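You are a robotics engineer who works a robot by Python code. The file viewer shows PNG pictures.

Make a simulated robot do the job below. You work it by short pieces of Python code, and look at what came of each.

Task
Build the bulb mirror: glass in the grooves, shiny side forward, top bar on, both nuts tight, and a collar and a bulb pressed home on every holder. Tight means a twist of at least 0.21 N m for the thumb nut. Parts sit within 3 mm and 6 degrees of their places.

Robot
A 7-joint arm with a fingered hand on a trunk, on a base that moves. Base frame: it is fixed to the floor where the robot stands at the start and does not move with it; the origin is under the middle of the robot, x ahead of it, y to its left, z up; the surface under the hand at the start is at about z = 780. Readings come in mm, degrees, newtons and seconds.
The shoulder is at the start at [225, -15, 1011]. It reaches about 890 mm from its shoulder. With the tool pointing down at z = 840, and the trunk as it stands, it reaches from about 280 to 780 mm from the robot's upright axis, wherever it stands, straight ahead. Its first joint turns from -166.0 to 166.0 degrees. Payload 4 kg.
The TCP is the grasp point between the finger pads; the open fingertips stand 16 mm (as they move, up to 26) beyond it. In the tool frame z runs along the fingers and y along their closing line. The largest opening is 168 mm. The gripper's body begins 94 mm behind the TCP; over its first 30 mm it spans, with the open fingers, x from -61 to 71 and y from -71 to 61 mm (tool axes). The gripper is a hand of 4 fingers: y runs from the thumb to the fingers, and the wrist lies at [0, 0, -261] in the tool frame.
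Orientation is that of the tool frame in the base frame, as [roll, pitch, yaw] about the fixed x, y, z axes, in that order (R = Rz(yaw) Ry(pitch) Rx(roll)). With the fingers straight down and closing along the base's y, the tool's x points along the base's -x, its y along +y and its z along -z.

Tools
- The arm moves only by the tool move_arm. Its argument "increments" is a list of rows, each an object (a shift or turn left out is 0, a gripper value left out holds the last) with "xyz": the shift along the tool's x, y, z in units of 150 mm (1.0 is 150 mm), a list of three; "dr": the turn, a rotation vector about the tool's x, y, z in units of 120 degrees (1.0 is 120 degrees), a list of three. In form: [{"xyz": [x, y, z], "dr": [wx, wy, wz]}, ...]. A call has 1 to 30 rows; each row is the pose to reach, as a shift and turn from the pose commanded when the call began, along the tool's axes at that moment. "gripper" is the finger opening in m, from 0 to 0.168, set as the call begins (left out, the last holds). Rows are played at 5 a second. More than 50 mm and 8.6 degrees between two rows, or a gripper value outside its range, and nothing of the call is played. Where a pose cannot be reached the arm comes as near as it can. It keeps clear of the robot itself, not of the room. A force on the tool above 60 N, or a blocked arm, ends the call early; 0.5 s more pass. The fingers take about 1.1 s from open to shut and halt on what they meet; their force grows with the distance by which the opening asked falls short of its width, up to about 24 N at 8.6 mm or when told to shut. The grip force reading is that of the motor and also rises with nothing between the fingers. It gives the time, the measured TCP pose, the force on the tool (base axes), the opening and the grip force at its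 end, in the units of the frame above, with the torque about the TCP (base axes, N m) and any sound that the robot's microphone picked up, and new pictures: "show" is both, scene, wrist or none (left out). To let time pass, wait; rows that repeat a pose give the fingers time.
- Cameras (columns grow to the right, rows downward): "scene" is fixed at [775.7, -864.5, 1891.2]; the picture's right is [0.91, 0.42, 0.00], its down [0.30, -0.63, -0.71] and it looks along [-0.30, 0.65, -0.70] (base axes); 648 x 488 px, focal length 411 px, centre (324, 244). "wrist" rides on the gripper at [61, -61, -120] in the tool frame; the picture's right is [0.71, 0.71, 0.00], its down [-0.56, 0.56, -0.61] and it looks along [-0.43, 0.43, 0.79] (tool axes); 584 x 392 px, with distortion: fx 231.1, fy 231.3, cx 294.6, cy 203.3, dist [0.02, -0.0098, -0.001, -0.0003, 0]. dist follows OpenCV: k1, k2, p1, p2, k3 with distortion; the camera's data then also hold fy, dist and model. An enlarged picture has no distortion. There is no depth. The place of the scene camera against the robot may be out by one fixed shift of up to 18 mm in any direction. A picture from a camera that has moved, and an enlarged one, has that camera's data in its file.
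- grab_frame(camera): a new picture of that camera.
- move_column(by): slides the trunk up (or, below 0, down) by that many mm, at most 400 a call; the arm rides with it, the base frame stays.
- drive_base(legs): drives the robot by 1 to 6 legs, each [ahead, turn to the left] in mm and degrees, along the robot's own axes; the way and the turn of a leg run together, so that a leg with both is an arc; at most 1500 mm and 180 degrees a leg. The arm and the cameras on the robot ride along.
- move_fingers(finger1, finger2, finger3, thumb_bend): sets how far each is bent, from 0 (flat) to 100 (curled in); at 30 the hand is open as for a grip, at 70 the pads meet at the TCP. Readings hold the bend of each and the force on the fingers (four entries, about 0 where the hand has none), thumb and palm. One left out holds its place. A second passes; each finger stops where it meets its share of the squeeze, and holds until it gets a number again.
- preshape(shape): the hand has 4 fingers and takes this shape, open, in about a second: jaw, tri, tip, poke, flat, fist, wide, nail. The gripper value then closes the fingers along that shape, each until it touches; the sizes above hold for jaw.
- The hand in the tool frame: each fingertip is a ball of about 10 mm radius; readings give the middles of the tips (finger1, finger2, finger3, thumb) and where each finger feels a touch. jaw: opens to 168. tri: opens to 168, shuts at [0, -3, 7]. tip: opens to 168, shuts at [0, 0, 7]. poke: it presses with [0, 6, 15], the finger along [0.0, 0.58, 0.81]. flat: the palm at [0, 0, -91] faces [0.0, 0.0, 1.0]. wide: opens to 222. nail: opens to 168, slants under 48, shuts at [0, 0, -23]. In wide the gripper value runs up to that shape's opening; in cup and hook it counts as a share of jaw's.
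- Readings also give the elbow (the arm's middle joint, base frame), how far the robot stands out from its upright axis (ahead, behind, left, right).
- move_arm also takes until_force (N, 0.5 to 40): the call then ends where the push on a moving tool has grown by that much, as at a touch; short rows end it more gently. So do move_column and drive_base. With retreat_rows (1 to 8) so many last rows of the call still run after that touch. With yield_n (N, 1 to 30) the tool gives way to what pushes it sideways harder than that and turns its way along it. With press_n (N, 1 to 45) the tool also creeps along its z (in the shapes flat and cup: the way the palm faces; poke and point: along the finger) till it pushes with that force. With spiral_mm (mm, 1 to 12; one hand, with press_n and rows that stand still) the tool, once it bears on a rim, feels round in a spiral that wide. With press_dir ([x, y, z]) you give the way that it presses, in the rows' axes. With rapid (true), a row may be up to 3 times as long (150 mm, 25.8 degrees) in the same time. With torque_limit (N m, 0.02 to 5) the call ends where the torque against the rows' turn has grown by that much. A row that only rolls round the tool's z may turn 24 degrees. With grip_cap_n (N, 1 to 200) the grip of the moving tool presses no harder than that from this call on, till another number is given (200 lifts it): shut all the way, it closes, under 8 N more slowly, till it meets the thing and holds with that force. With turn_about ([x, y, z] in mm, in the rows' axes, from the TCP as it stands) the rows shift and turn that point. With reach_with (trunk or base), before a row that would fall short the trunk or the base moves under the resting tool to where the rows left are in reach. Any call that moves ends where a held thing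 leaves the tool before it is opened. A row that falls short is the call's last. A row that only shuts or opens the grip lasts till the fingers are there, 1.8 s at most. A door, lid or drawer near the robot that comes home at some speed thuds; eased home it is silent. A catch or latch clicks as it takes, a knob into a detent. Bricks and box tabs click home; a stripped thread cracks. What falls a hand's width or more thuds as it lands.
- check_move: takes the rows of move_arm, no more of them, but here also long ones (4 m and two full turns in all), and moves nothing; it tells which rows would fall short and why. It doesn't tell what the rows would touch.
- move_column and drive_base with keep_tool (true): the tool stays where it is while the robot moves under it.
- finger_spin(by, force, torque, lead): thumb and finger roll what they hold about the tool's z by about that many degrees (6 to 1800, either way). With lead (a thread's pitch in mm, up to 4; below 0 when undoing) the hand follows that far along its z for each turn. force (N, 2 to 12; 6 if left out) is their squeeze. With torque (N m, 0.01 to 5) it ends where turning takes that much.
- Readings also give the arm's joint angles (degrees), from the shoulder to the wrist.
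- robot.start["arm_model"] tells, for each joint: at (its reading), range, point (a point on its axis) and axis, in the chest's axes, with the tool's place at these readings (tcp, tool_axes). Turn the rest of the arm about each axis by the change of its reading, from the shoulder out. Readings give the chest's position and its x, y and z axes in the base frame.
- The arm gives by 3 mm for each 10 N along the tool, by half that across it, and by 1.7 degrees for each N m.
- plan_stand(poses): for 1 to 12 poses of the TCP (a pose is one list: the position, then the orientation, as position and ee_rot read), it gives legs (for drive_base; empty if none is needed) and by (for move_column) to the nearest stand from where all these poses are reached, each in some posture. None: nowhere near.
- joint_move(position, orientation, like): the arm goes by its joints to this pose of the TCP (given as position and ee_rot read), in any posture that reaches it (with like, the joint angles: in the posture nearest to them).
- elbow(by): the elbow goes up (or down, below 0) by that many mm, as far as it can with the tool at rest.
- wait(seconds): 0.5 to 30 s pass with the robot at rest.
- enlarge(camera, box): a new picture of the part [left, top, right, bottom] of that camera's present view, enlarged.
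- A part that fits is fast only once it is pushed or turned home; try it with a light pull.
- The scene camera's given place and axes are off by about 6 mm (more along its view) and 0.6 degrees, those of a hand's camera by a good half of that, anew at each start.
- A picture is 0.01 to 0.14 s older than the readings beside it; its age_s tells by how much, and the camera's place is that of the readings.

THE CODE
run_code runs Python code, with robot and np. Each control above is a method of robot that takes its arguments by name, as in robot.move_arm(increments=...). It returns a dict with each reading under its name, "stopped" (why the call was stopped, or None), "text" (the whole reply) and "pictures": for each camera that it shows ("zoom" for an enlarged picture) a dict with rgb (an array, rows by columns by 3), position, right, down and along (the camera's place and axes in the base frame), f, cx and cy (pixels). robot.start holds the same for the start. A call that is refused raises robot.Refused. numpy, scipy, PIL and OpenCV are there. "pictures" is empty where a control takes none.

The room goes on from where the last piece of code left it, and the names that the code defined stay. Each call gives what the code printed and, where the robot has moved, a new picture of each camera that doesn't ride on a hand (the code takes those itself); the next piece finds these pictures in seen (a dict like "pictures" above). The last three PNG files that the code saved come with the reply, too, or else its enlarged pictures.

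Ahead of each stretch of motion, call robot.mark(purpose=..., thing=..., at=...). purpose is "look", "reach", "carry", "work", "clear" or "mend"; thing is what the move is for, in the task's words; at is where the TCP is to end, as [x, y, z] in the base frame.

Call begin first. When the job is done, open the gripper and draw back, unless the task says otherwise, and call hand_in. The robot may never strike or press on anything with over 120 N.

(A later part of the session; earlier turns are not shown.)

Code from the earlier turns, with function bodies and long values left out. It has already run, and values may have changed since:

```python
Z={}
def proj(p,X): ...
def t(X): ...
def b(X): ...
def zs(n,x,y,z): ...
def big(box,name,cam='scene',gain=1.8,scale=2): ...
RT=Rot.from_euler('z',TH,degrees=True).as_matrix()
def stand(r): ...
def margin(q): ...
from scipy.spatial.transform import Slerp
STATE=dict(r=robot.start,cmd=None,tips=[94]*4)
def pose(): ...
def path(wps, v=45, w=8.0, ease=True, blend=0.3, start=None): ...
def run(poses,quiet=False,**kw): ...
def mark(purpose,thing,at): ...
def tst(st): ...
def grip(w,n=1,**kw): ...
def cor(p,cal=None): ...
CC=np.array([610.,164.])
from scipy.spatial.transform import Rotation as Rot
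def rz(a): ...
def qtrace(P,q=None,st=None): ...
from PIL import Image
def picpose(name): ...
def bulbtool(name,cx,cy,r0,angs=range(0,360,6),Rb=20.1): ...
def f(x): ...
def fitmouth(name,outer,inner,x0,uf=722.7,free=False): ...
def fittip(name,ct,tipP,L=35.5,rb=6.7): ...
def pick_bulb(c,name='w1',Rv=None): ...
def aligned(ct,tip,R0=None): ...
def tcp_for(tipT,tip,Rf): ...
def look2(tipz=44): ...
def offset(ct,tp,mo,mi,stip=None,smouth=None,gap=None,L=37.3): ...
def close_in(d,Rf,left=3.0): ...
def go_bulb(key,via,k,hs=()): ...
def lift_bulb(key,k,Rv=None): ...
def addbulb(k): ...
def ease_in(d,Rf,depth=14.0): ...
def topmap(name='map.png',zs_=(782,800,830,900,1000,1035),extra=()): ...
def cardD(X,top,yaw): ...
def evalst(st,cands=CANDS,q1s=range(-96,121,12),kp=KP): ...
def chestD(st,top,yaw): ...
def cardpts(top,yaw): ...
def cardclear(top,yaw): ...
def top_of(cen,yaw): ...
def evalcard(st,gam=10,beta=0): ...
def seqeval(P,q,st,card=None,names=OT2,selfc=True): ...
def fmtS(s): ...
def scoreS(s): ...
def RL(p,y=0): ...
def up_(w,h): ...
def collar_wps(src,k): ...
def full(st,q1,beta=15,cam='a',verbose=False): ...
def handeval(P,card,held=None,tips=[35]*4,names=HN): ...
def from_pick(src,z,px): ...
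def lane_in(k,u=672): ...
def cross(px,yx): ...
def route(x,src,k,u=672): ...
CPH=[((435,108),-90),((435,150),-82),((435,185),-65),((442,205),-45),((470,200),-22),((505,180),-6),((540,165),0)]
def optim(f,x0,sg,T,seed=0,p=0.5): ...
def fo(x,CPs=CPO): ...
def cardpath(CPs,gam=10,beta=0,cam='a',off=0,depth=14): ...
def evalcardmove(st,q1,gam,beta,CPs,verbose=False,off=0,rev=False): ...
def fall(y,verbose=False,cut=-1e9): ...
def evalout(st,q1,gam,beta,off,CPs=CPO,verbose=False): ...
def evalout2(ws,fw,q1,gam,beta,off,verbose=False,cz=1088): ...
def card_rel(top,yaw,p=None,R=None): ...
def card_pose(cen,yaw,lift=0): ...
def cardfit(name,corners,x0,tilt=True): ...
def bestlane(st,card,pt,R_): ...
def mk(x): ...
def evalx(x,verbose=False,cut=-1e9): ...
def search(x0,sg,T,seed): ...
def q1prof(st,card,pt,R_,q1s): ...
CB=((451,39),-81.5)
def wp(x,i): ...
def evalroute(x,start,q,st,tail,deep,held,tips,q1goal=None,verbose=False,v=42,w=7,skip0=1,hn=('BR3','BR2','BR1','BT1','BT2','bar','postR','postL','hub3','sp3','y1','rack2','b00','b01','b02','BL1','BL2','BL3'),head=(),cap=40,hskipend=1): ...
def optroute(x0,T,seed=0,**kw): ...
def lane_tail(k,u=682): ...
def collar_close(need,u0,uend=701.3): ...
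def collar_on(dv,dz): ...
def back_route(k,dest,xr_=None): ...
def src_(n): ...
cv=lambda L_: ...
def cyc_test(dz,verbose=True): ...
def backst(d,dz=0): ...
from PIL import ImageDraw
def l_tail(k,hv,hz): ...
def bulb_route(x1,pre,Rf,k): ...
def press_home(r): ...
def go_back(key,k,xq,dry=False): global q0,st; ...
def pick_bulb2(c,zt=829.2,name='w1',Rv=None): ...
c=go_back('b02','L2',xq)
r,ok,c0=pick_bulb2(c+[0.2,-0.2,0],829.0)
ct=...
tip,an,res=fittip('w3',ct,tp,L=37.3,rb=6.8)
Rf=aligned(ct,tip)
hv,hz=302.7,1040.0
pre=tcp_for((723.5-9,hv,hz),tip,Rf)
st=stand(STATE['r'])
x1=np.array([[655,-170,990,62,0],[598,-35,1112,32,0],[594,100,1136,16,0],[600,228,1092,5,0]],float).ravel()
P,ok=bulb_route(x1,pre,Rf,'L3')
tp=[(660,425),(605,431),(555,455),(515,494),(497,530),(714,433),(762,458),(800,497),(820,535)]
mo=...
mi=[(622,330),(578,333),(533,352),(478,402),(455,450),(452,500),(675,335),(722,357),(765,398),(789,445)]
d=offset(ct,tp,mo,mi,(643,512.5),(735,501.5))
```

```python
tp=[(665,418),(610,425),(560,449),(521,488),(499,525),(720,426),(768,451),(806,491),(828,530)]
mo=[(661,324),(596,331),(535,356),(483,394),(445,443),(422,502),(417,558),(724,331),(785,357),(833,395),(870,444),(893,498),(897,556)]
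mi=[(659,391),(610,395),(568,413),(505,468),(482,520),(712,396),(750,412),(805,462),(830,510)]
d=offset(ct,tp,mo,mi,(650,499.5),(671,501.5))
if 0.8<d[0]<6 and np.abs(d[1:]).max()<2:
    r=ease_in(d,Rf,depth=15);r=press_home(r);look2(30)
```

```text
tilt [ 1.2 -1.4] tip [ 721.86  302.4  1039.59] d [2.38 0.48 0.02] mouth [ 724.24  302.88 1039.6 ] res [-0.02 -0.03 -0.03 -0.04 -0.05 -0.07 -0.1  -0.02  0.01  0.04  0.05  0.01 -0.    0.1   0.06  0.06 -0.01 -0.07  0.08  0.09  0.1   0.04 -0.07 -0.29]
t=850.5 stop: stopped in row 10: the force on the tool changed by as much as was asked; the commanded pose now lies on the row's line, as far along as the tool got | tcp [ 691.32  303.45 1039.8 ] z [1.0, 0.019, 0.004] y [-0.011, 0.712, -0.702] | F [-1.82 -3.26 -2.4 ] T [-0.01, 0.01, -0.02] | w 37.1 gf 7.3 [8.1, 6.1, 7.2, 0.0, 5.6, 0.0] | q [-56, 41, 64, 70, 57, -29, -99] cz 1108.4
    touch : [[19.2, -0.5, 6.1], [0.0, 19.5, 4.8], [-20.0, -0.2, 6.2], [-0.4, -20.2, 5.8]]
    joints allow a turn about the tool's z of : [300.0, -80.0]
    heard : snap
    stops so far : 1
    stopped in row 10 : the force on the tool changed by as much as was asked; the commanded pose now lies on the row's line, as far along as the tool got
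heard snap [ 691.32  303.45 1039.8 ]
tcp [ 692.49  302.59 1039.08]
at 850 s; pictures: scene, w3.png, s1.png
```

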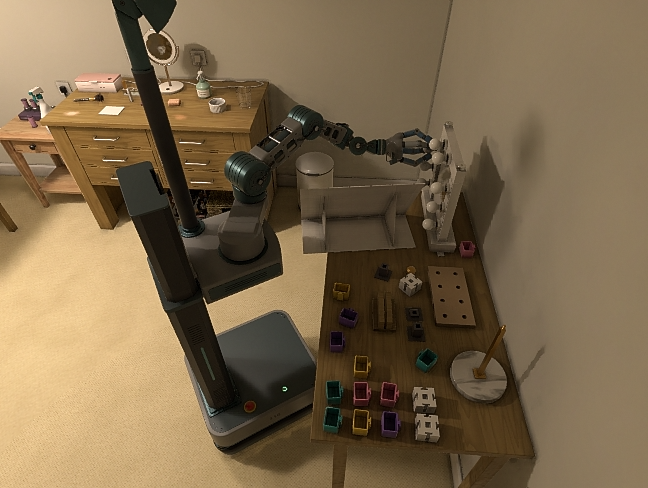

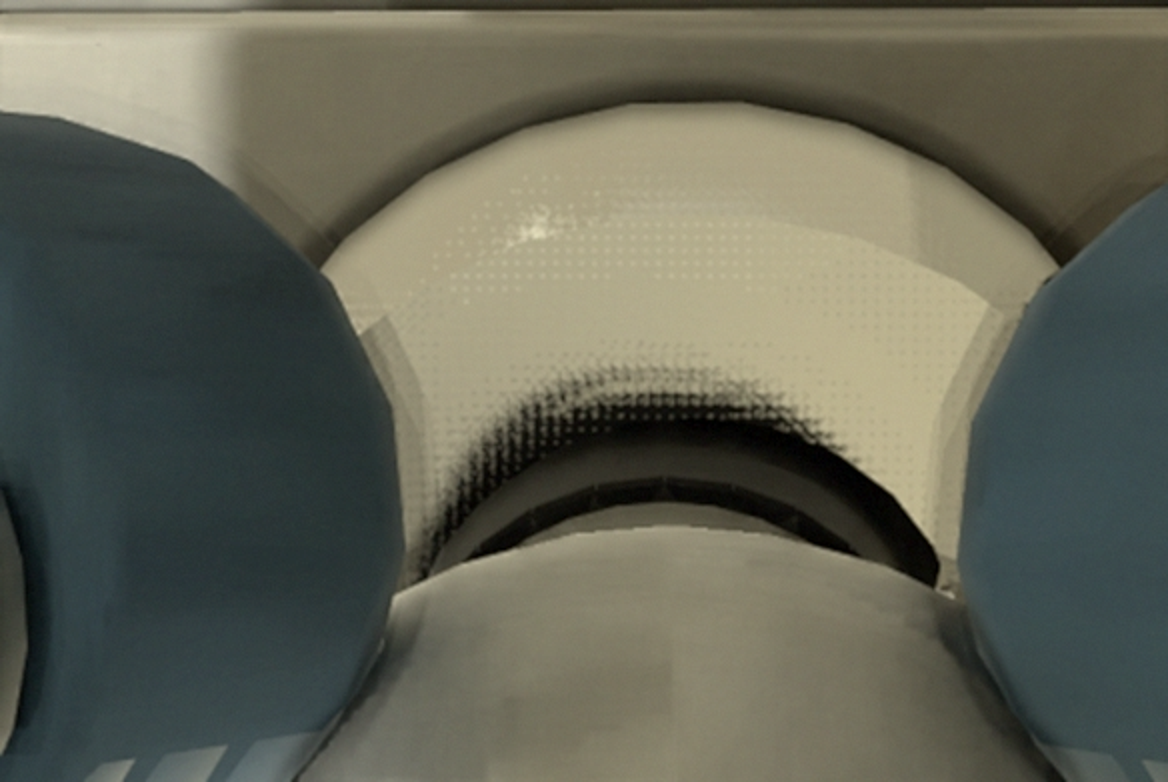

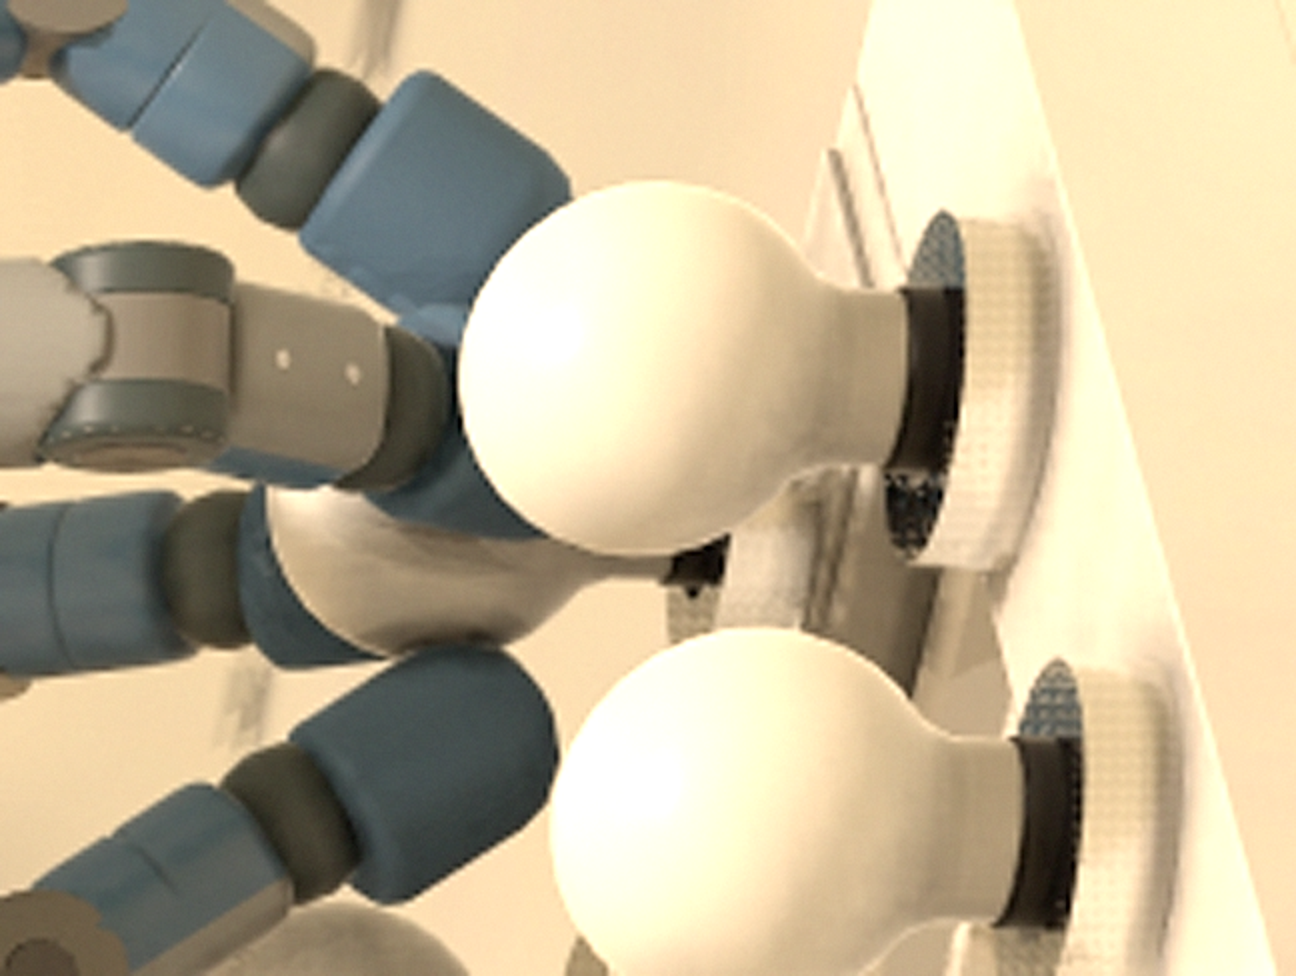

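```python
addbulb('L3')
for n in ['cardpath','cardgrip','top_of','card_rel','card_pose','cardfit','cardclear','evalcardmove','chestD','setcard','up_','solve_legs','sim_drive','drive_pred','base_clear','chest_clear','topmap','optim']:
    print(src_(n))
print(CC,CB,CPH)
```

```text
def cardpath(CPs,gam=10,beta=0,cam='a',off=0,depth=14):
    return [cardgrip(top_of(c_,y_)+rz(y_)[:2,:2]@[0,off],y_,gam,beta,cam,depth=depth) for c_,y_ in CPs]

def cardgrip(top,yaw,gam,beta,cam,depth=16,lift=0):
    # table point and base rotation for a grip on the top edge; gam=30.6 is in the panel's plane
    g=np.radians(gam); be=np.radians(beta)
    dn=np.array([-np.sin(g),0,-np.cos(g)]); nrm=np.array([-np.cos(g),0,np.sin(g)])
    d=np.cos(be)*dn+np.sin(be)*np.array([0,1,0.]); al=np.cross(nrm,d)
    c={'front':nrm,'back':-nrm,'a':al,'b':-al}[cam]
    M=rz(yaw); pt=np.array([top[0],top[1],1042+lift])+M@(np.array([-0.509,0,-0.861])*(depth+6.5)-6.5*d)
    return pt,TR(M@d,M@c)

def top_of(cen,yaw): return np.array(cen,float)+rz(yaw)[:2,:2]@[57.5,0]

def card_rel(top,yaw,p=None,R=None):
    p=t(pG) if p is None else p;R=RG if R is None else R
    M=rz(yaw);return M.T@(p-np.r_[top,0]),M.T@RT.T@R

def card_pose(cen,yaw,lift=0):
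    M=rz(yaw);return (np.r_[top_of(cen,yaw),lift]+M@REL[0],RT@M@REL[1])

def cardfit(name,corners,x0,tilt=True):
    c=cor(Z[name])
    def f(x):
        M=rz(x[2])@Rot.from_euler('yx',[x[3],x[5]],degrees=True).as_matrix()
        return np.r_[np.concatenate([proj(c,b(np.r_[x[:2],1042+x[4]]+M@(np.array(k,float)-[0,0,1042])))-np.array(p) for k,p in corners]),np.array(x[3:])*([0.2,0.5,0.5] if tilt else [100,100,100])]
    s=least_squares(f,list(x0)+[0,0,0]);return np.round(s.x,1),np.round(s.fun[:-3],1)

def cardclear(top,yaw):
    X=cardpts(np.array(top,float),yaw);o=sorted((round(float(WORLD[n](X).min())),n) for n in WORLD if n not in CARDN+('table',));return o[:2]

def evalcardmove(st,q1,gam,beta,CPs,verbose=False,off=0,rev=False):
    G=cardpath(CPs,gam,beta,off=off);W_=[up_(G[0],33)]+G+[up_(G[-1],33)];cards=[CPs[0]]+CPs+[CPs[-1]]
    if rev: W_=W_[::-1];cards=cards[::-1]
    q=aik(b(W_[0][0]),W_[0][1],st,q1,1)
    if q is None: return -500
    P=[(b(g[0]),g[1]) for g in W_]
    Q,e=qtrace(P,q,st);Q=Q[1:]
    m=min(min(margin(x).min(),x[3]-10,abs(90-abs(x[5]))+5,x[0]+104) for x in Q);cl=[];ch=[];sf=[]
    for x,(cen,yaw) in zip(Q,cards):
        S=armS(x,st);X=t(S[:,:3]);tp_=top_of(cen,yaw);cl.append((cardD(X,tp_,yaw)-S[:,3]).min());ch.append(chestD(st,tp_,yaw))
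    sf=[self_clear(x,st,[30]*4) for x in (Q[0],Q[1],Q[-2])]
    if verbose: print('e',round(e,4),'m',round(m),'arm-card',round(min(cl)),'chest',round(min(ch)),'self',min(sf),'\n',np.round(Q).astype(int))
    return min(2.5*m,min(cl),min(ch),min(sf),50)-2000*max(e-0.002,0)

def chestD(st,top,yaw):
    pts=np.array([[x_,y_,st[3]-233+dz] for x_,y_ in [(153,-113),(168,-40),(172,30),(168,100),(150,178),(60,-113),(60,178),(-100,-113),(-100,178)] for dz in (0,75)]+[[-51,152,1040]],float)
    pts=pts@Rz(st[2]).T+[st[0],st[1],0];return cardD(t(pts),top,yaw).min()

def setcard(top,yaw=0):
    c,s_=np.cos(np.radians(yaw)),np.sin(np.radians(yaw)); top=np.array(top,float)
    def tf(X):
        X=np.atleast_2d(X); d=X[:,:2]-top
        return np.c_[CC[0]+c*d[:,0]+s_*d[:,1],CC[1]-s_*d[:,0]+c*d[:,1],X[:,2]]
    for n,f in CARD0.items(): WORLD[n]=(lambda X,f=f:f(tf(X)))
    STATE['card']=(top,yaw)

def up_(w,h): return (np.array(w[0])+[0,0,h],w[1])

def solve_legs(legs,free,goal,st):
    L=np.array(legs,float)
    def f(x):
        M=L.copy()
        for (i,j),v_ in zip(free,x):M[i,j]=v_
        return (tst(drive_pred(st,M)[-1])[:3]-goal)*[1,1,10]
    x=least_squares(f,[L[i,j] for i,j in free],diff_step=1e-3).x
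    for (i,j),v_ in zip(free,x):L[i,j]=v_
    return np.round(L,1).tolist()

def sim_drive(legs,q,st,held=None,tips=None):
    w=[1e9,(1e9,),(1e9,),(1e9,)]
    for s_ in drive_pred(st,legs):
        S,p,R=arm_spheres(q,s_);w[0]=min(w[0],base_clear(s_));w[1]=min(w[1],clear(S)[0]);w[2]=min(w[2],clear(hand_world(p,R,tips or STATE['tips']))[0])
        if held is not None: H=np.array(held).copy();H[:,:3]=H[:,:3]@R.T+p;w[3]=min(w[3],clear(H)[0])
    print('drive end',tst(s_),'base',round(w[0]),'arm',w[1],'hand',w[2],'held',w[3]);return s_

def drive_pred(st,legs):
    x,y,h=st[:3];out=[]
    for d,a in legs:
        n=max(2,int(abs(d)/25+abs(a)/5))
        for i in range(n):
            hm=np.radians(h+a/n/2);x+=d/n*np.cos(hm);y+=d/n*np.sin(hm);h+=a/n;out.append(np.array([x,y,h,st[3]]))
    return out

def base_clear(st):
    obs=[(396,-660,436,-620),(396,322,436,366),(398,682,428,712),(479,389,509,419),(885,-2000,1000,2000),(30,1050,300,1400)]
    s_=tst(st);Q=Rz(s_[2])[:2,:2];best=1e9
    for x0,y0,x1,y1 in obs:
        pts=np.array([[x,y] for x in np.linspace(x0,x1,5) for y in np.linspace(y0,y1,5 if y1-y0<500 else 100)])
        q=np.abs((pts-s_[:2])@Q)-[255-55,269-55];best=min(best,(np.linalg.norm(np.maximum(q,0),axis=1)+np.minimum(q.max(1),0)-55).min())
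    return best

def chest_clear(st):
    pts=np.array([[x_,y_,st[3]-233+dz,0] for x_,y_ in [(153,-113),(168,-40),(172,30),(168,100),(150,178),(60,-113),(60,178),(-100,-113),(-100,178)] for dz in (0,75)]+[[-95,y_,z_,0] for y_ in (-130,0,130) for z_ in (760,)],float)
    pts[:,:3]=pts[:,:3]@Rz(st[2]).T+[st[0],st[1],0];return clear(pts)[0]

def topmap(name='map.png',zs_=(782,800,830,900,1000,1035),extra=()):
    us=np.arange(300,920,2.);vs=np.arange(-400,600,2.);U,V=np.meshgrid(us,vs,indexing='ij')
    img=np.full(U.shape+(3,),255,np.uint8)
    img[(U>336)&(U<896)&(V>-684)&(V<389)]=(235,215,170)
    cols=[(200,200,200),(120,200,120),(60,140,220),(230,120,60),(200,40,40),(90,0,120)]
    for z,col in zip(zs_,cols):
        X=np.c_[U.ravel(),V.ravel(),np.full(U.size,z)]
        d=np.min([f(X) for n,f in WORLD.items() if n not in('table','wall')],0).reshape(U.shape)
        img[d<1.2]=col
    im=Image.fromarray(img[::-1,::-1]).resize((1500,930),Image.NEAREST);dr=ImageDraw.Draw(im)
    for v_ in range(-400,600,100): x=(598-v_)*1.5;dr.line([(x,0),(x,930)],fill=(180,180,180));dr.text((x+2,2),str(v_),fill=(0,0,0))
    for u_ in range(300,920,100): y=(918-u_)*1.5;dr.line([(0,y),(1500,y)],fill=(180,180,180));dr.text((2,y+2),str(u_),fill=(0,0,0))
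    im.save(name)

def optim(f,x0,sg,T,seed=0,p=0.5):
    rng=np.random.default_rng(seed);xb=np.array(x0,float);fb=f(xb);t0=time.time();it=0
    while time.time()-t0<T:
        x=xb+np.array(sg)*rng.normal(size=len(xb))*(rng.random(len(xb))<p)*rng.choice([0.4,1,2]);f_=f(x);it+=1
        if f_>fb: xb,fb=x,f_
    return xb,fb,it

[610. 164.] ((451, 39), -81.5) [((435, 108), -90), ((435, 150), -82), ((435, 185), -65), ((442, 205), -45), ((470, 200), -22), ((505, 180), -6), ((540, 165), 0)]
at 850 s; pictures: none, as the robot has not moved
```

```python
big([285,165,435,265],'s4',gain=1.7)
cB=np.array(CB[0])-rz(CB[1])[:2,:2]@[57.5,0];print(cB)
CPH=[(tuple(cB),CB[1]),((438,145),-77),((434,185),-64),((440,203),-45),((468,198),-22),((505,180),-6),((542,166),0)]
def interp(CPs,n=4):
    o=[]
    for (c0_,y0),(c1_,y1) in zip(CPs[:-1],CPs[1:]):
        for s_ in np.arange(n)/n: o.append((tuple(np.array(c0_)*(1-s_)+np.array(c1_)*s_),y0*(1-s_)+y1*s_))
    return o+[CPs[-1]]
for c_,y_ in interp(CPH,2): print(np.round(c_),y_,cardclear(top_of(c_,y_),y_),round(chestD(st,top_of(c_,y_),y_)))
print(robot.start.keys()); print({k:v for k,v in STATE['r'].items() if k not in('pictures','text')})
```

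```text
[442.5   95.87]
[443.  96.] -81.5 [(21, 'BR3'), (47, 'fbase')] 139
[440. 120.] -79.25 [(44, 'BR3'), (47, 'fbase')] 148
[438. 145.] -77.0 [(47, 'fbase'), (55, 'BT1')] 159
[436. 165.] -70.5 [(45, 'fbase'), (62, 'BL1')] 165
[434. 185.] -64.0 [(46, 'fbase'), (58, 'BL2')] 171
[437. 194.] -54.5 [(45, 'BL3'), (47, 'fbase')] 178
[440. 203.] -45.0 [(48, 'BL3'), (54, 'fbase')] 181
[454. 200.] -33.5 [(61, 'fbase'), (68, 'BL3')] 191
[468. 198.] -22.0 [(59, 'sp3b'), (74, 'sp3')] 204
[486. 189.] -14.0 [(35, 'sp3b'), (50, 'sp3')] 224
[505. 180.] -6.0 [(38, 'sp3b'), (53, 'sp3')] 247
[524. 173.] -3.0 [(35, 'sp3b'), (44, 'ball')] 265
[542 166] 0 [(29, 'sp3b'), (37, 'ball')] 285
dict_keys(['stopped', 'text', 'clock', 'position', 'ee_rot', 'wrist_force', 'wrist_torque', 'width', 'gripper_force', 'shape', 'bend', 'finger forces', 'fingertips', 'joint angles', 'elbow', 'trunk travel left (down, up)', 'robot x, y, heading', 'stands out', 'chest position', 'chest axes', 'pictures', 'arm_model'])
{'stopped': "stopped in row 10: the force on the tool changed by as much as was asked; the commanded pose now lies on the row's line, as far along as the tool got", 'clock': 850.5, 'position': [532.0, 535.7, 1039.8], 'ee_rot': [-89.7, 45.4, -67.2], 'wrist_force': [-0.5, -3.7, -2.4], 'wrist_torque': [-0.01, 0.01, -0.02], 'width': 37.1, 'gripper_force': 7.3, 'shape': 'jaw', 'bend': [62.0, 62.0, 62.0, 61.0], 'finger forces': [8.1, 6.1, 7.2, 0.0, 5.6, 0.0], 'fingertips': [[26.1, -0.6, 6.8], [-0.2, 27.2, 6.4], [-26.8, 0.2, 5.8], [-0.1, -26.6, 6.2]], 'touch': [[19.2, -0.5, 6.1], [0.0, 19.5, 4.8], [-20.0, -0.2, 6.2], [-0.4, -20.2, 5.8]], 'joint angles': [-56.3, 40.6, 64.3, 70.2, 56.9, -28.6, -98.7], 'elbow': [163.3, 264.4, 1190.7], "joints allow a turn about the tool's z of": [300.0, -80.0], 'trunk travel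 left (down, up)': [-593.0, -3.0], 'robot x, y, heading': [97.2, -178.2, 54.2], 'stands out': [862.0, 260.0, 311.0, 267.0], 'chest position': [99.7, -176.1, 1108.4], 'chest axes': [[0.5852, 0.8109, 0.0001], [-0.8109, 0.5852, 0.0], [-0.0001, -0.0001, 1.0]], 'heard': 'snap', 'stops so far': 1, 'stopped in row 10': "the force on the tool changed by as much as was asked; the commanded pose now lies on the row's line, as far along as the tool got"}
at 850 s; pictures: s4.png
```

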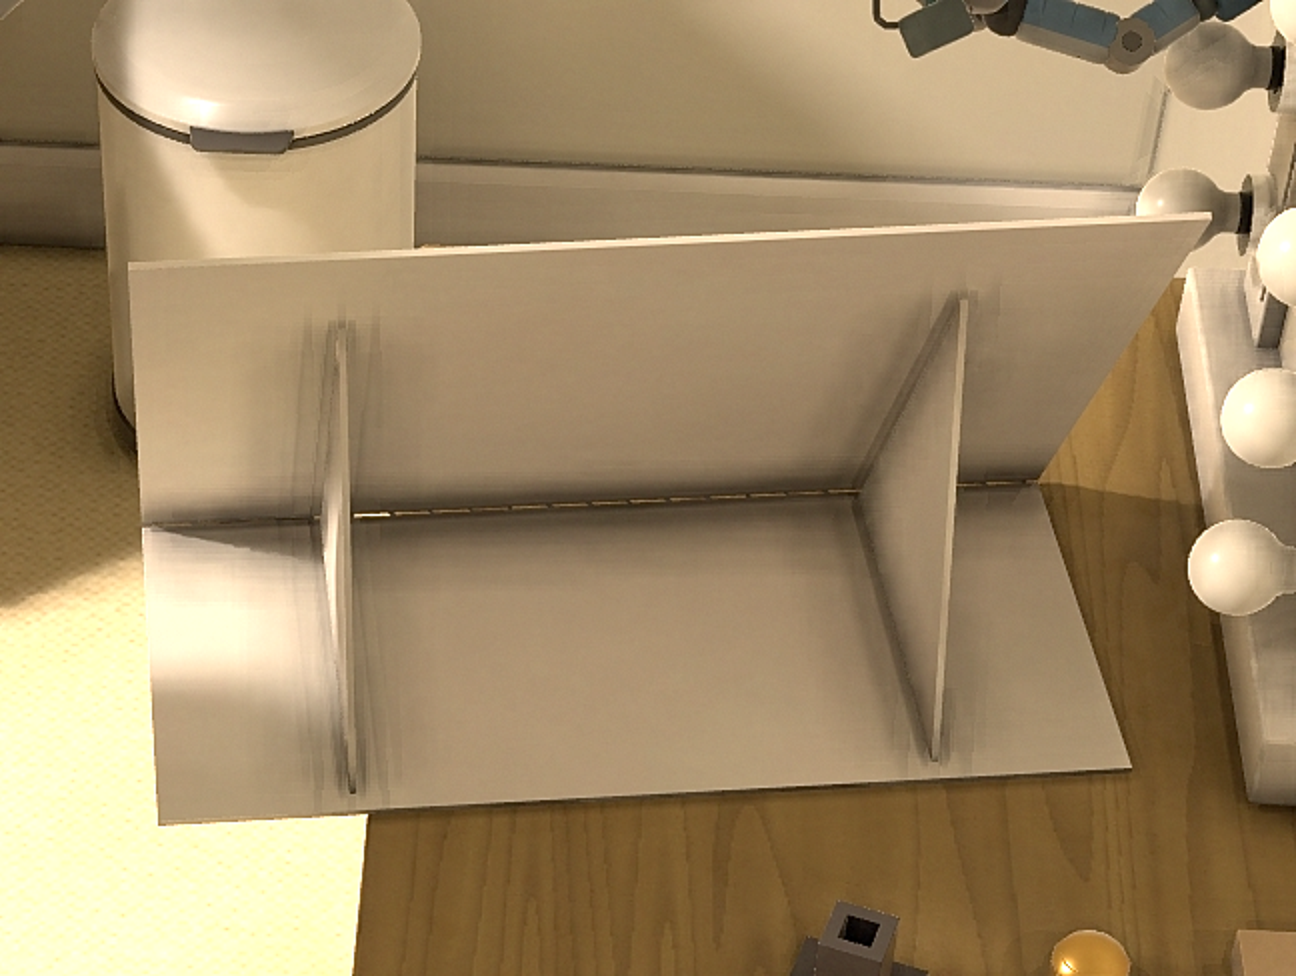

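```python
print(cardfit('s4',[((0,-211,1042),(129,265)),((0,211,1042),(1210,215)),((40,-211,782),(159,824)),((40,211,782),(1131,768))],(451,39,-81.5)))
st=stand(STATE['r']);q0=np.array(STATE['r']['joint angles'],float);print(tst(st))
CPI=interp(CPH,2)
res_=[]
for gam in (0,7,14):
  for beta in (10,18,26):
    for off in (0,-30,-60,-90):
      for q1 in (-65,-50,-35):
        res_.append((round(evalcardmove(st,q1,gam,beta,CPH,off=off),1),gam,beta,off,q1))
res_.sort(reverse=True);print(res_[:20])
```

```text
(array([451.6,  49.2, -81.2,  -1.6,  -3.4,  -0.5]), array([ 0.9,  0.6, -0.2, -0.4, -2.1, -0.4,  1.4, -0.1]))
[  28.22 -200.39   32.68 1108.4 ]
[(50, 0, 26, 0, -65), (50, 0, 18, 0, -50), (50, 0, 18, 0, -65), (50, 0, 18, -30, -65), (np.float64(48.8), 0, 10, -30, -50), (np.float64(47.9), 0, 18, -60, -65), (np.float64(47.5), 0, 10, -60, -50), (np.float64(47.5), 0, 10, -90, -65), (np.float64(46.6), 0, 10, 0, -50), (np.float64(46.6), 0, 10, -60, -65), (np.float64(45.4), 0, 10, -30, -65), (np.float64(44.1), 0, 10, 0, -65), (np.float64(42.3), 0, 10, 0, -35), (np.float64(42.3), 0, 10, -30, -35), (np.float64(41.0), 0, 18, -30, -50), (np.float64(40.6), 0, 26, -30, -65), (np.float64(36.2), 0, 18, 0, -35), (np.float64(33.7), 0, 26, 0, -50), (np.float64(32.7), 0, 10, -90, -50), (np.float64(32.5), 0, 18, -90, -65)]
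at 850 s; pictures: none, as the robot has not moved
```

```python
print(cardfit('s4',[((0,-211,1042),(129,265)),((0,211,1042),(1210,215)),((40,-211,782),(159,824)),((40,211,782),(1131,768))],(451,39,-81.5),tilt=False))
print([np.round(zs('s4',*p,z),1).tolist() for p,z in (((129,263),1042),((1210,213),1042),((159,824),783),((1131,768),783),((143,527),783),((1041,484),783))])
for gam in (3,5,7):
  for beta in (14,18,22,26):
    print(gam,beta,[[round(evalcardmove(st,q1,gam,beta,CPH,off=off)) for q1 in (-70,-60,-50)] for off in (0,-25,-50)])
```

```text
(array([450.7,  42.2, -81.7,  -0. ,  -0. ,  -0. ]), array([-3.9,  5.2,  2.9,  2.1, -2.5, -4.8,  3.7, -4.1]))
[[242.9, 16.4, 1042.0], [658.6, 75.2, 1042.0], [249.1, -31.6, 783.0], [663.2, 29.3, 783.0], [221.5, 158.3, 783.0], [637.8, 216.0, 783.0]]
3 14 [[45, 49, 50], [46, 50, 50], [48, 50, 42]]
3 18 [[38, 43, 50], [38, 45, 44], [38, 46, 31]]
3 22 [[33, 40, 46], [32, 40, 33], [32, 35, 21]]
3 26 [[29, 38, 34], [28, 36, 21], [27, 23, 10]]
5 14 [[14, 14, 14], [30, 31, 32], [33, 35, 39]]
5 18 [[24, 27, 30], [25, 29, 33], [25, 30, 32]]
5 22 [[21, 26, 32], [21, 26, 33], [20, 26, 21]]
5 26 [[19, 26, 33], [17, 25, 22], [16, 24, 10]]
7 14 [[-83, -82, -77], [-23, -23, -23], [-3, -3, -3]]
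7 18 [[-12, -12, -12], [4, 4, 4], [11, 13, 15]]
7 22 [[9, 11, 14], [9, 13, 16], [8, 13, 17]]
7 26 [[9, 14, 19], [7, 13, 19], [6, 12, 10]]
at 850 s; pictures: none, as the robot has not moved
```

```python
CB=((451,42),-81.7);cB=np.array(CB[0])-rz(CB[1])[:2,:2]@[57.5,0]
CPH=[(tuple(cB),CB[1]),((436,145),-77),((432,185),-64),((438,203),-45),((468,198),-22),((505,181),-6),((543,167),0)]
for g_,b_,o_ in ((5,18,0),(7,22,0),(3,16,0)):
    print(g_,b_,o_);evalcardmove(st,-58,g_,b_,CPH,off=o_,verbose=True)
g=cardpath(CPH[:1],5,18)[0];print(g[0],np.round(RT.T@g[1],2), np.round(RT.T@pose()[1],2), np.degrees(Rot.from_matrix(pose()[1].T@g[1]).magnitude()))
```

```text
5 18 0
e 0.0002 m 11 arm-card 104 chest 141 self 129 
 [[-58  90  -5 114 -11  52 -41]
 [-59  90  -2 119 -10  46 -43]
 [-61  84   0 116  -8  46 -41]
 [-60  80   4 111 -13  47 -47]
 [-54  76  10 104 -22  51 -58]
 [-43  67  21  90 -36  59 -71]
 [-30  55  30  76 -51  66 -73]
 [-15  39  37  65 -62  69 -66]
 [  3  15  36  60 -73  70 -48]]
7 22 0
e 0.0001 m 4 arm-card 104 chest 141 self 116 
 [[-58  93  -8 119 -15  47 -41]
 [-59  93  -5 123 -13  40 -43]
 [-61  87  -3 121 -11  40 -41]
 [-60  82   2 116 -17  42 -47]
 [-53  78   9 108 -27  46 -58]
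 [-42  69  20  93 -42  55 -69]
 [-27  55  31  77 -57  62 -69]
 [-11  37  39  65 -69  66 -60]
 [  7  14  38  58 -80  67 -43]]
3 16 0
e 0.0002 m 18 arm-card 104 chest 141 self 135 
 [[-58  87  -3 112  -7  55 -42]
 [-59  87  -1 116  -6  49 -44]
 [-61  82   2 113  -5  49 -42]
 [-60  77   6 109  -9  50 -48]
 [-55  73  11 102 -18  53 -60]
 [-45  66  20  90 -31  60 -73]
 [-33  57  29  77 -44  66 -78]
 [-20  43  36  67 -54  70 -73]
 [ -6  26  33  63 -66  72 -57]]
[ 447.58   51.5  1030.51] [[-0.77  0.57  0.29]
 [ 0.62  0.78  0.13]
 [-0.16  0.28 -0.95]] [[ 0.02 -0.01  1.  ]
 [-0.7   0.71  0.02]
 [-0.71 -0.7   0.  ]] 110.27951821665808
at 850 s; pictures: none, as the robot has not moved
```

```python
GAM,BETA=5,18
g=cardpath(CPH[:1],GAM,BETA)[0];dG=RT.T@g[1][:,2]
hov=(g[0]-48*dG,g[1]);print(hov[0])
p0=t(pose()[0]);R0_=pose()[1]
lv=[(b(p0+[du,0,0]),R0_) for du in (-1.5,-4,-14)]
sl_=Slerp([0,1],Rot.from_matrix([RL(0),g[1]]))
def appr(x):
    return [((647,p0[1]-0.5,p0[2]+1),RL(0)),(tuple(x[0:3]),sl_(x[3]).as_matrix()),(tuple(x[4:7]),sl_(x[7]).as_matrix()),(g[0]-66*dG,g[1]),hov]
xa=[605,262,1075,0.22,490,110,1115,0.72]
P=path(appr(xa),start=lv[-1],v=42,w=7.5)
s=seqeval(lv+P+[(b(g[0]),g[1])],q0,st,CB);print(len(P),fmtS(s));print(np.round(s['Q'][::2]).astype(int))
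nm=['BR3','BR2','BT1','BT2','bar','BL1','BL2','BL3']
print(handeval(P[1:],CB,None,[38]*4,names=nm)[:4],handeval(lv+P[:1],CB,None,[38]*4,names=nm)[:3])
qg=s['q'];G=[(b(x[0]),x[1]) for x in cardpath(interp(CPH,3),GAM,BETA)]
Q,e=qtrace(G,qg,st);print(e,np.round(Q[::3]).astype(int),min(margin(x).min() for x in Q))
print(handeval(G,((0,0),0),None,[14]*4,names=nm)[:3])
```

```text
[ 433.48   45.42 1075.98]
18 e0.000 m22(J5) j6 32 j1 -74 oth 167 card 94@0 self 106 step 13 q [-64, 95, 1, 115, -10, 46, -43]
[[-57  41  64  71  57 -29 -98]
 [-59  42  63  73  58 -29 -97]
 [-64  45  59  77  62 -24 -93]
 [-68  48  49  82  59 -10 -88]
 [-72  53  38  87  56   3 -84]
 [-74  59  27  92  50  15 -79]
 [-75  65  17  96  43  27 -74]
 [-74  73   7  99  34  40 -68]
 [-71  82   0 104  17  50 -57]
 [-65  94  -6 109  -7  57 -44]
 [-64  97  -5 112 -13  55 -41]]
[(17, 'card', 16), (28, 'BL3', 0), (46, 'BT2', 1), (53, 'BL2', 0)] [(7, 'BL3', 0), (26, 'BT2', 0), (30, 'BL2', 0)]
0.00015605954472388016 [[-64  95   1 115 -10  46 -43]
 [-65  91   2 113  -9  46 -41]
 [-65  87   6 109 -12  47 -45]
 [-61  82  11 103 -20  50 -55]
 [-51  76  20  92 -33  57 -67]
 [-38  64  29  78 -47  64 -72]
 [-22  48  36  67 -60  68 -67]] 20.61724364551629
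[(41, 'BT1', 18), (49, 'BT2', 18), (62, 'BR3', 18)]
at 850 s; pictures: none, as the robot has not moved
```

```python
mark('clear','bulb',(647,p0[1],p0[2]))
r=run(lv+P[:2],gripper=0.056,quiet=True);STATE['tips']=[38]*4
print(r['stopped'],r.get('heard'))
if not r['stopped']:
    mark('reach','card that was moved aside',g[0])
    r=run(P[2:]+[P[-1]])
    big([150,40,440,280],'w1',cam='wrist',gain=1.2)
    im=Image.fromarray(Z['w1']['rgb']);dr=ImageDraw.Draw(im);cw=cor(Z['w1'])
    for dv in np.arange(-200,201,20):
        xy=proj(cw,b(np.r_[np.array(CB[0])+rz(CB[1])[:2,:2]@[0,dv],1042]));dr.ellipse([xy[0]-3,xy[1]-3,xy[0]+3,xy[1]+3],outline=(255,0,0))
    im.save('w1.png')
    big([330,130,420,210],'s2',gain=1.7)
```

```text
None None
t=855.9 stop: None | tcp [ 434.23   46.16 1079.7 ] z [0.292, 0.123, -0.948] y [0.569, 0.775, 0.276] | F [ 0.06 -0.13 -0.7 ] T [0.02, 0.03, 0.0] | w 56.5 gf 0.0 [0.0, 0.0, 0.1, 0.1, 0.0, 0.0] | q [-59, 92, -7, 114, -13, 56, -41] cz 1108.0
    joints allow a turn about the tool's z of : [210.0, -130.0]
    stops so far : 1
at 856 s; pictures: scene, w1.png, s2.png
```

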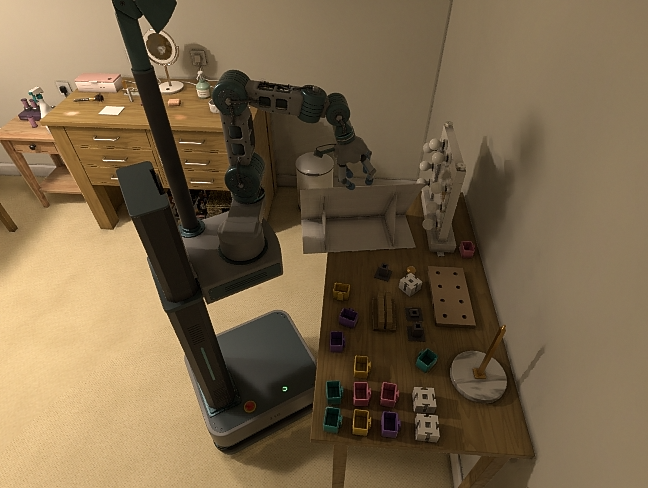

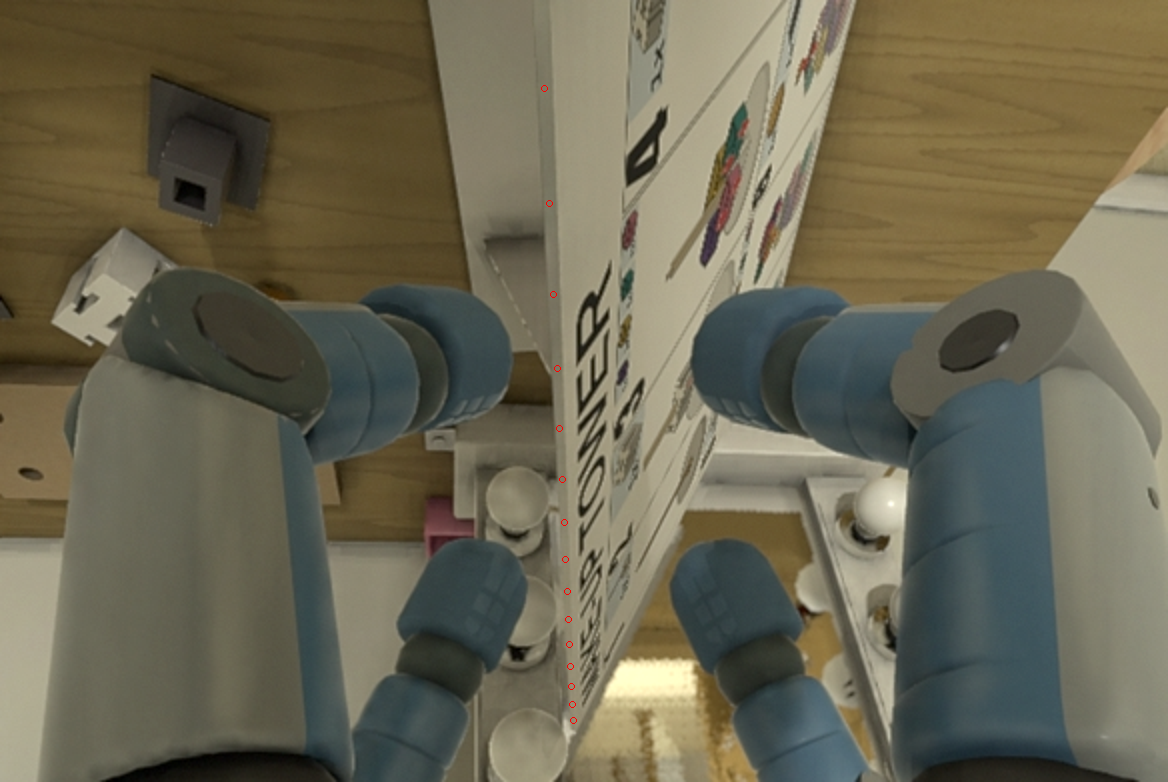

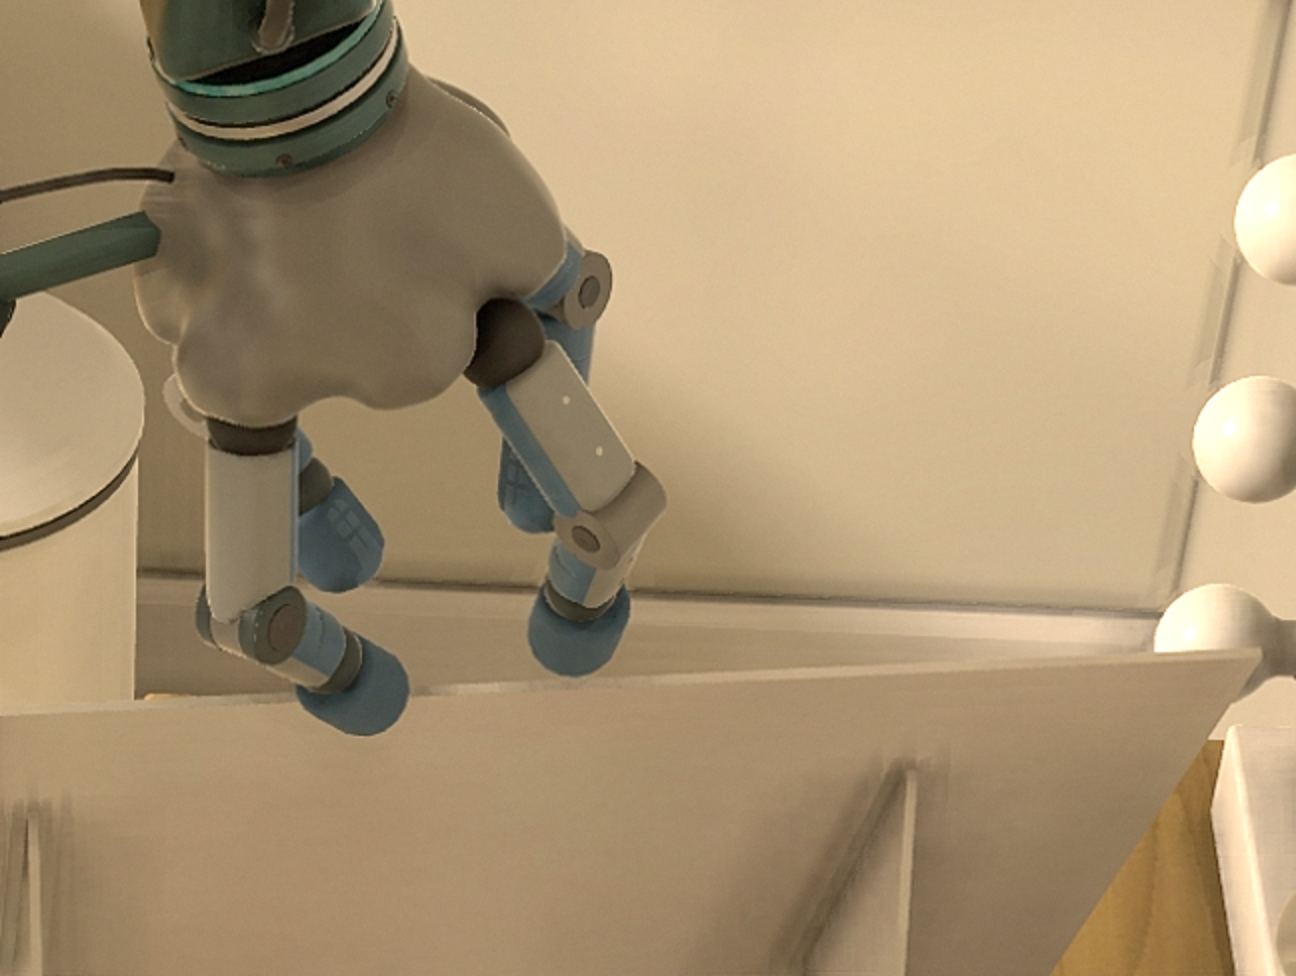

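```python
pp=t(picpose('w1')[0]);p0=t(pose()[0]);print(pp,p0)
tg=g[0]+(p0-pp)*0.5
r=run(path([(tg,g[1])],v=16),until_force=3)
if not r['stopped']:
    r=grip(0.0,n=1,grip_cap_n=9);STATE['tips']=[16]*4
    big([150,40,440,280],'w1',cam='wrist',gain=1.2)
    big([285,165,435,265],'s4',gain=1.7)
```

```text
[ 433.44   45.39 1079.09] [ 434.23   46.16 1079.7 ]
t=858.4 stop: None | tcp [ 448.25   51.18 1028.  ] z [0.29, 0.123, -0.949] y [0.569, 0.776, 0.274] | F [ 0.17  0.15 -0.2 ] T [0.02, 0.0, 0.0] | w 56.5 gf 0.1 [0.1, 0.0, 0.0, 0.1, 0.0, 0.0] | q [-59, 90, -2, 118, -10, 46, -43] cz 1108.0
    joints allow a turn about the tool's z of : [210.0, -130.0]
    stops so far : 1
t=861.3 stop: None | tcp [ 448.44   53.57 1029.  ] z [0.284, 0.132, -0.95] y [0.565, 0.777, 0.278] | F [ 0.65 -0.26 -0.2 ] T [0.25, 0.15, -0.06] | w 12.8 gf 9.1 [11.3, 2.3, 6.1, 0.0, 8.2, 0.0] | q [-59, 90, -2, 118, -10, 46, -43] cz 1108.0
    mean force : [-0.2, 0.13, -0.03]
    touch : [[19.4, -5.6, 16.3], [-5.2, 8.3, 7.0], [-13.7, 5.3, -2.0], [2.9, -4.2, 2.8]]
    joints allow a turn about the tool's z of : [210.0, -130.0]
    stops so far : 1
    fingertips [[19.4, 0.3, 5.9], [0.0, 11.8, 2.1], [-15.7, 0.8, 5.7], [-0.2, -9.8, 6.2]]
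at 861 s; pictures: scene, w1.png, s4.png
```

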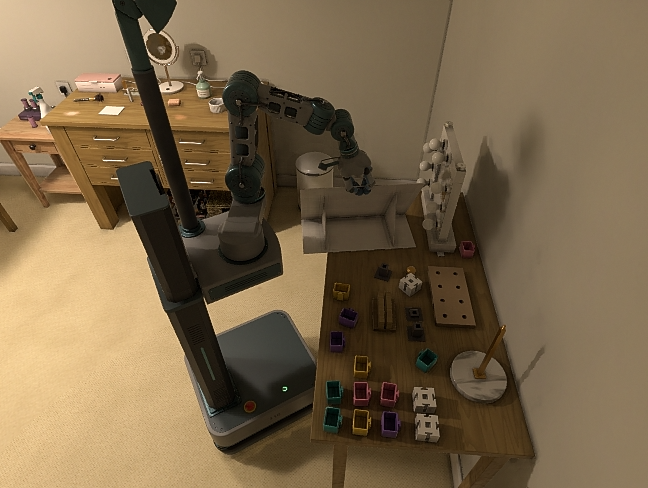

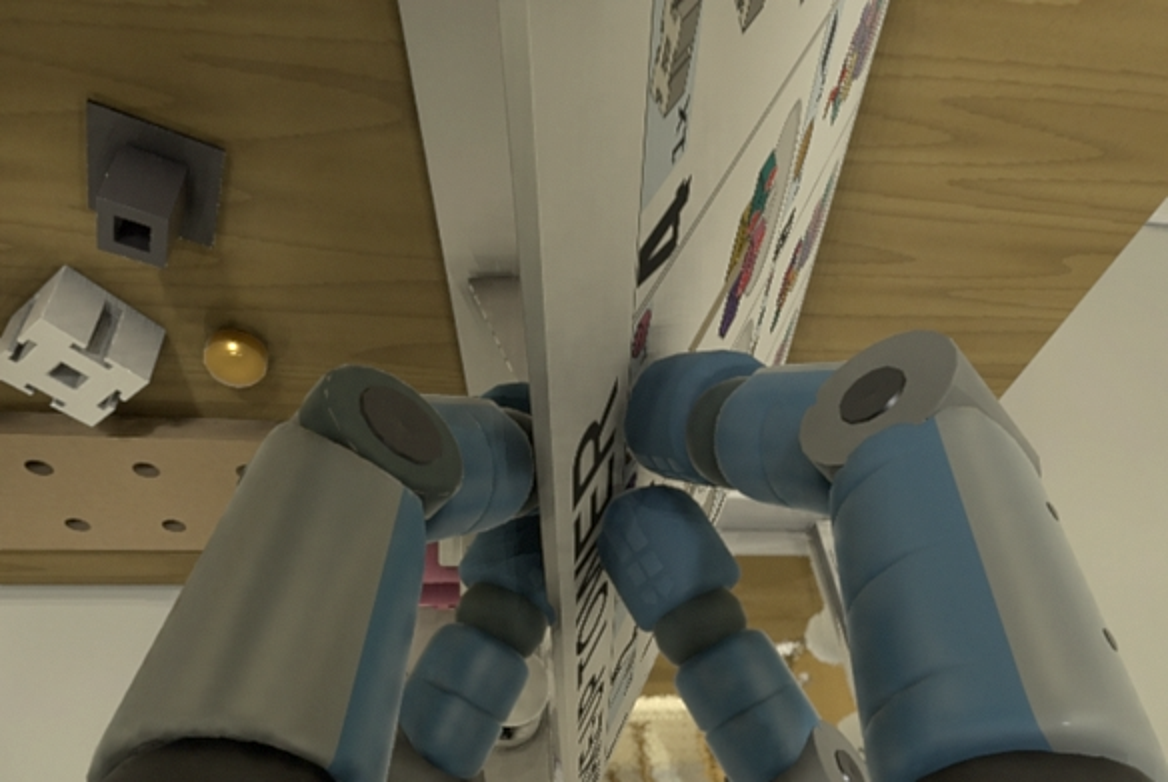

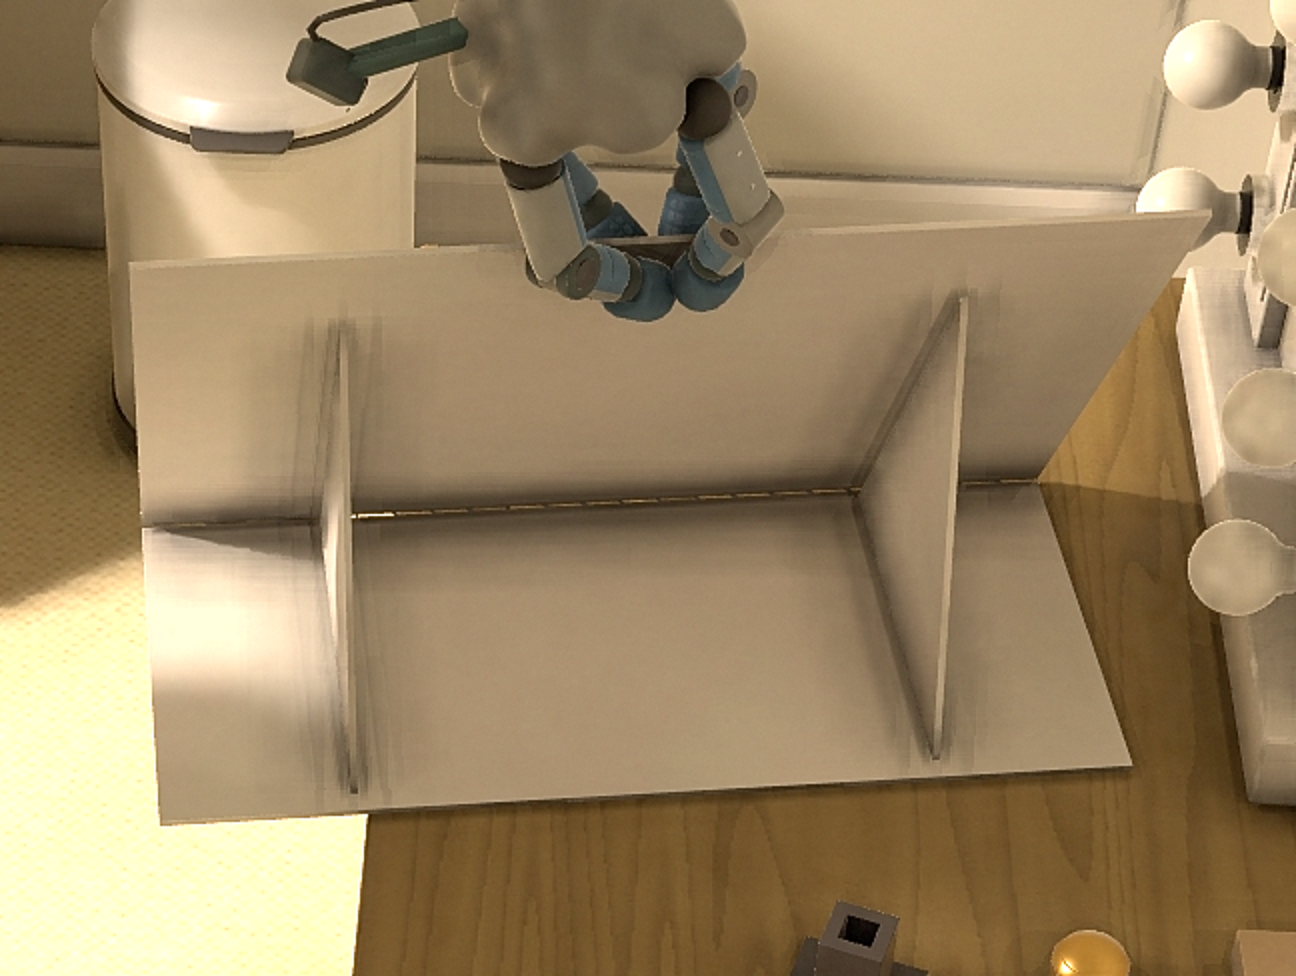

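```python
pG=0.5*(pose()[0]+picpose('w1')[0]);RG=pose()[1]
REL=card_rel(np.array(CB[0]),CB[1]);print(REL[0])
def card_rows(CPs,lift=(0,0),v=14,w=4.0):
    n=len(CPs);W_=[card_pose(c_,y_,lift[0]+(lift[1]-lift[0])*min(1,(i+1)/2)) for i,(c_,y_) in enumerate(CPs)]
    return path(W_,v=v,w=w)
st=stand(STATE['r']);q0=np.array(STATE['r']['joint angles'],float)
seg1=interp(CPH[:2],3)[1:]
P=card_rows(seg1,lift=(0,1.5),v=12)
Q,e=qtrace(P,q0,st);print(len(P),e,min(margin(x).min() for x in Q))
mark('carry','card that was moved aside',card_pose((543,167),0)[0])
r=run(P,until_force=5)
big([285,140,435,250],'s4',gain=1.7)
```

```text
[ -10.68   -1.55 1028.79]
6 5.88314284704391e-05 28.799999999999997
t=862.7 stop: stopped in row 3: the force on the tool changed by as much as was asked; the commanded pose now lies on the row's line, as far along as the tool got | tcp [ 449.17   63.07 1031.7 ] z [0.288, 0.143, -0.947] y [0.553, 0.782, 0.286] | F [ 1.12 -0.44  1.7 ] T [0.17, 0.02, -0.01] | w 13.2 gf 9.0 [8.6, 4.2, 6.0, 0.1, 9.0, 0.0] | q [-59, 89, -2, 118, -11, 46, -42] cz 1108.0
    touch : [[17.0, -6.1, 14.1], [-4.9, 8.5, 8.0], [-10.4, 4.4, 2.3], [3.2, -4.6, 2.8]]
    joints allow a turn about the tool's z of : [210.0, -130.0]
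    stops so far : 1
    stopped in row 3 : the force on the tool changed by as much as was asked; the commanded pose now lies on the row's line, as far along as the tool got
at 863 s; pictures: scene, s4.png
```

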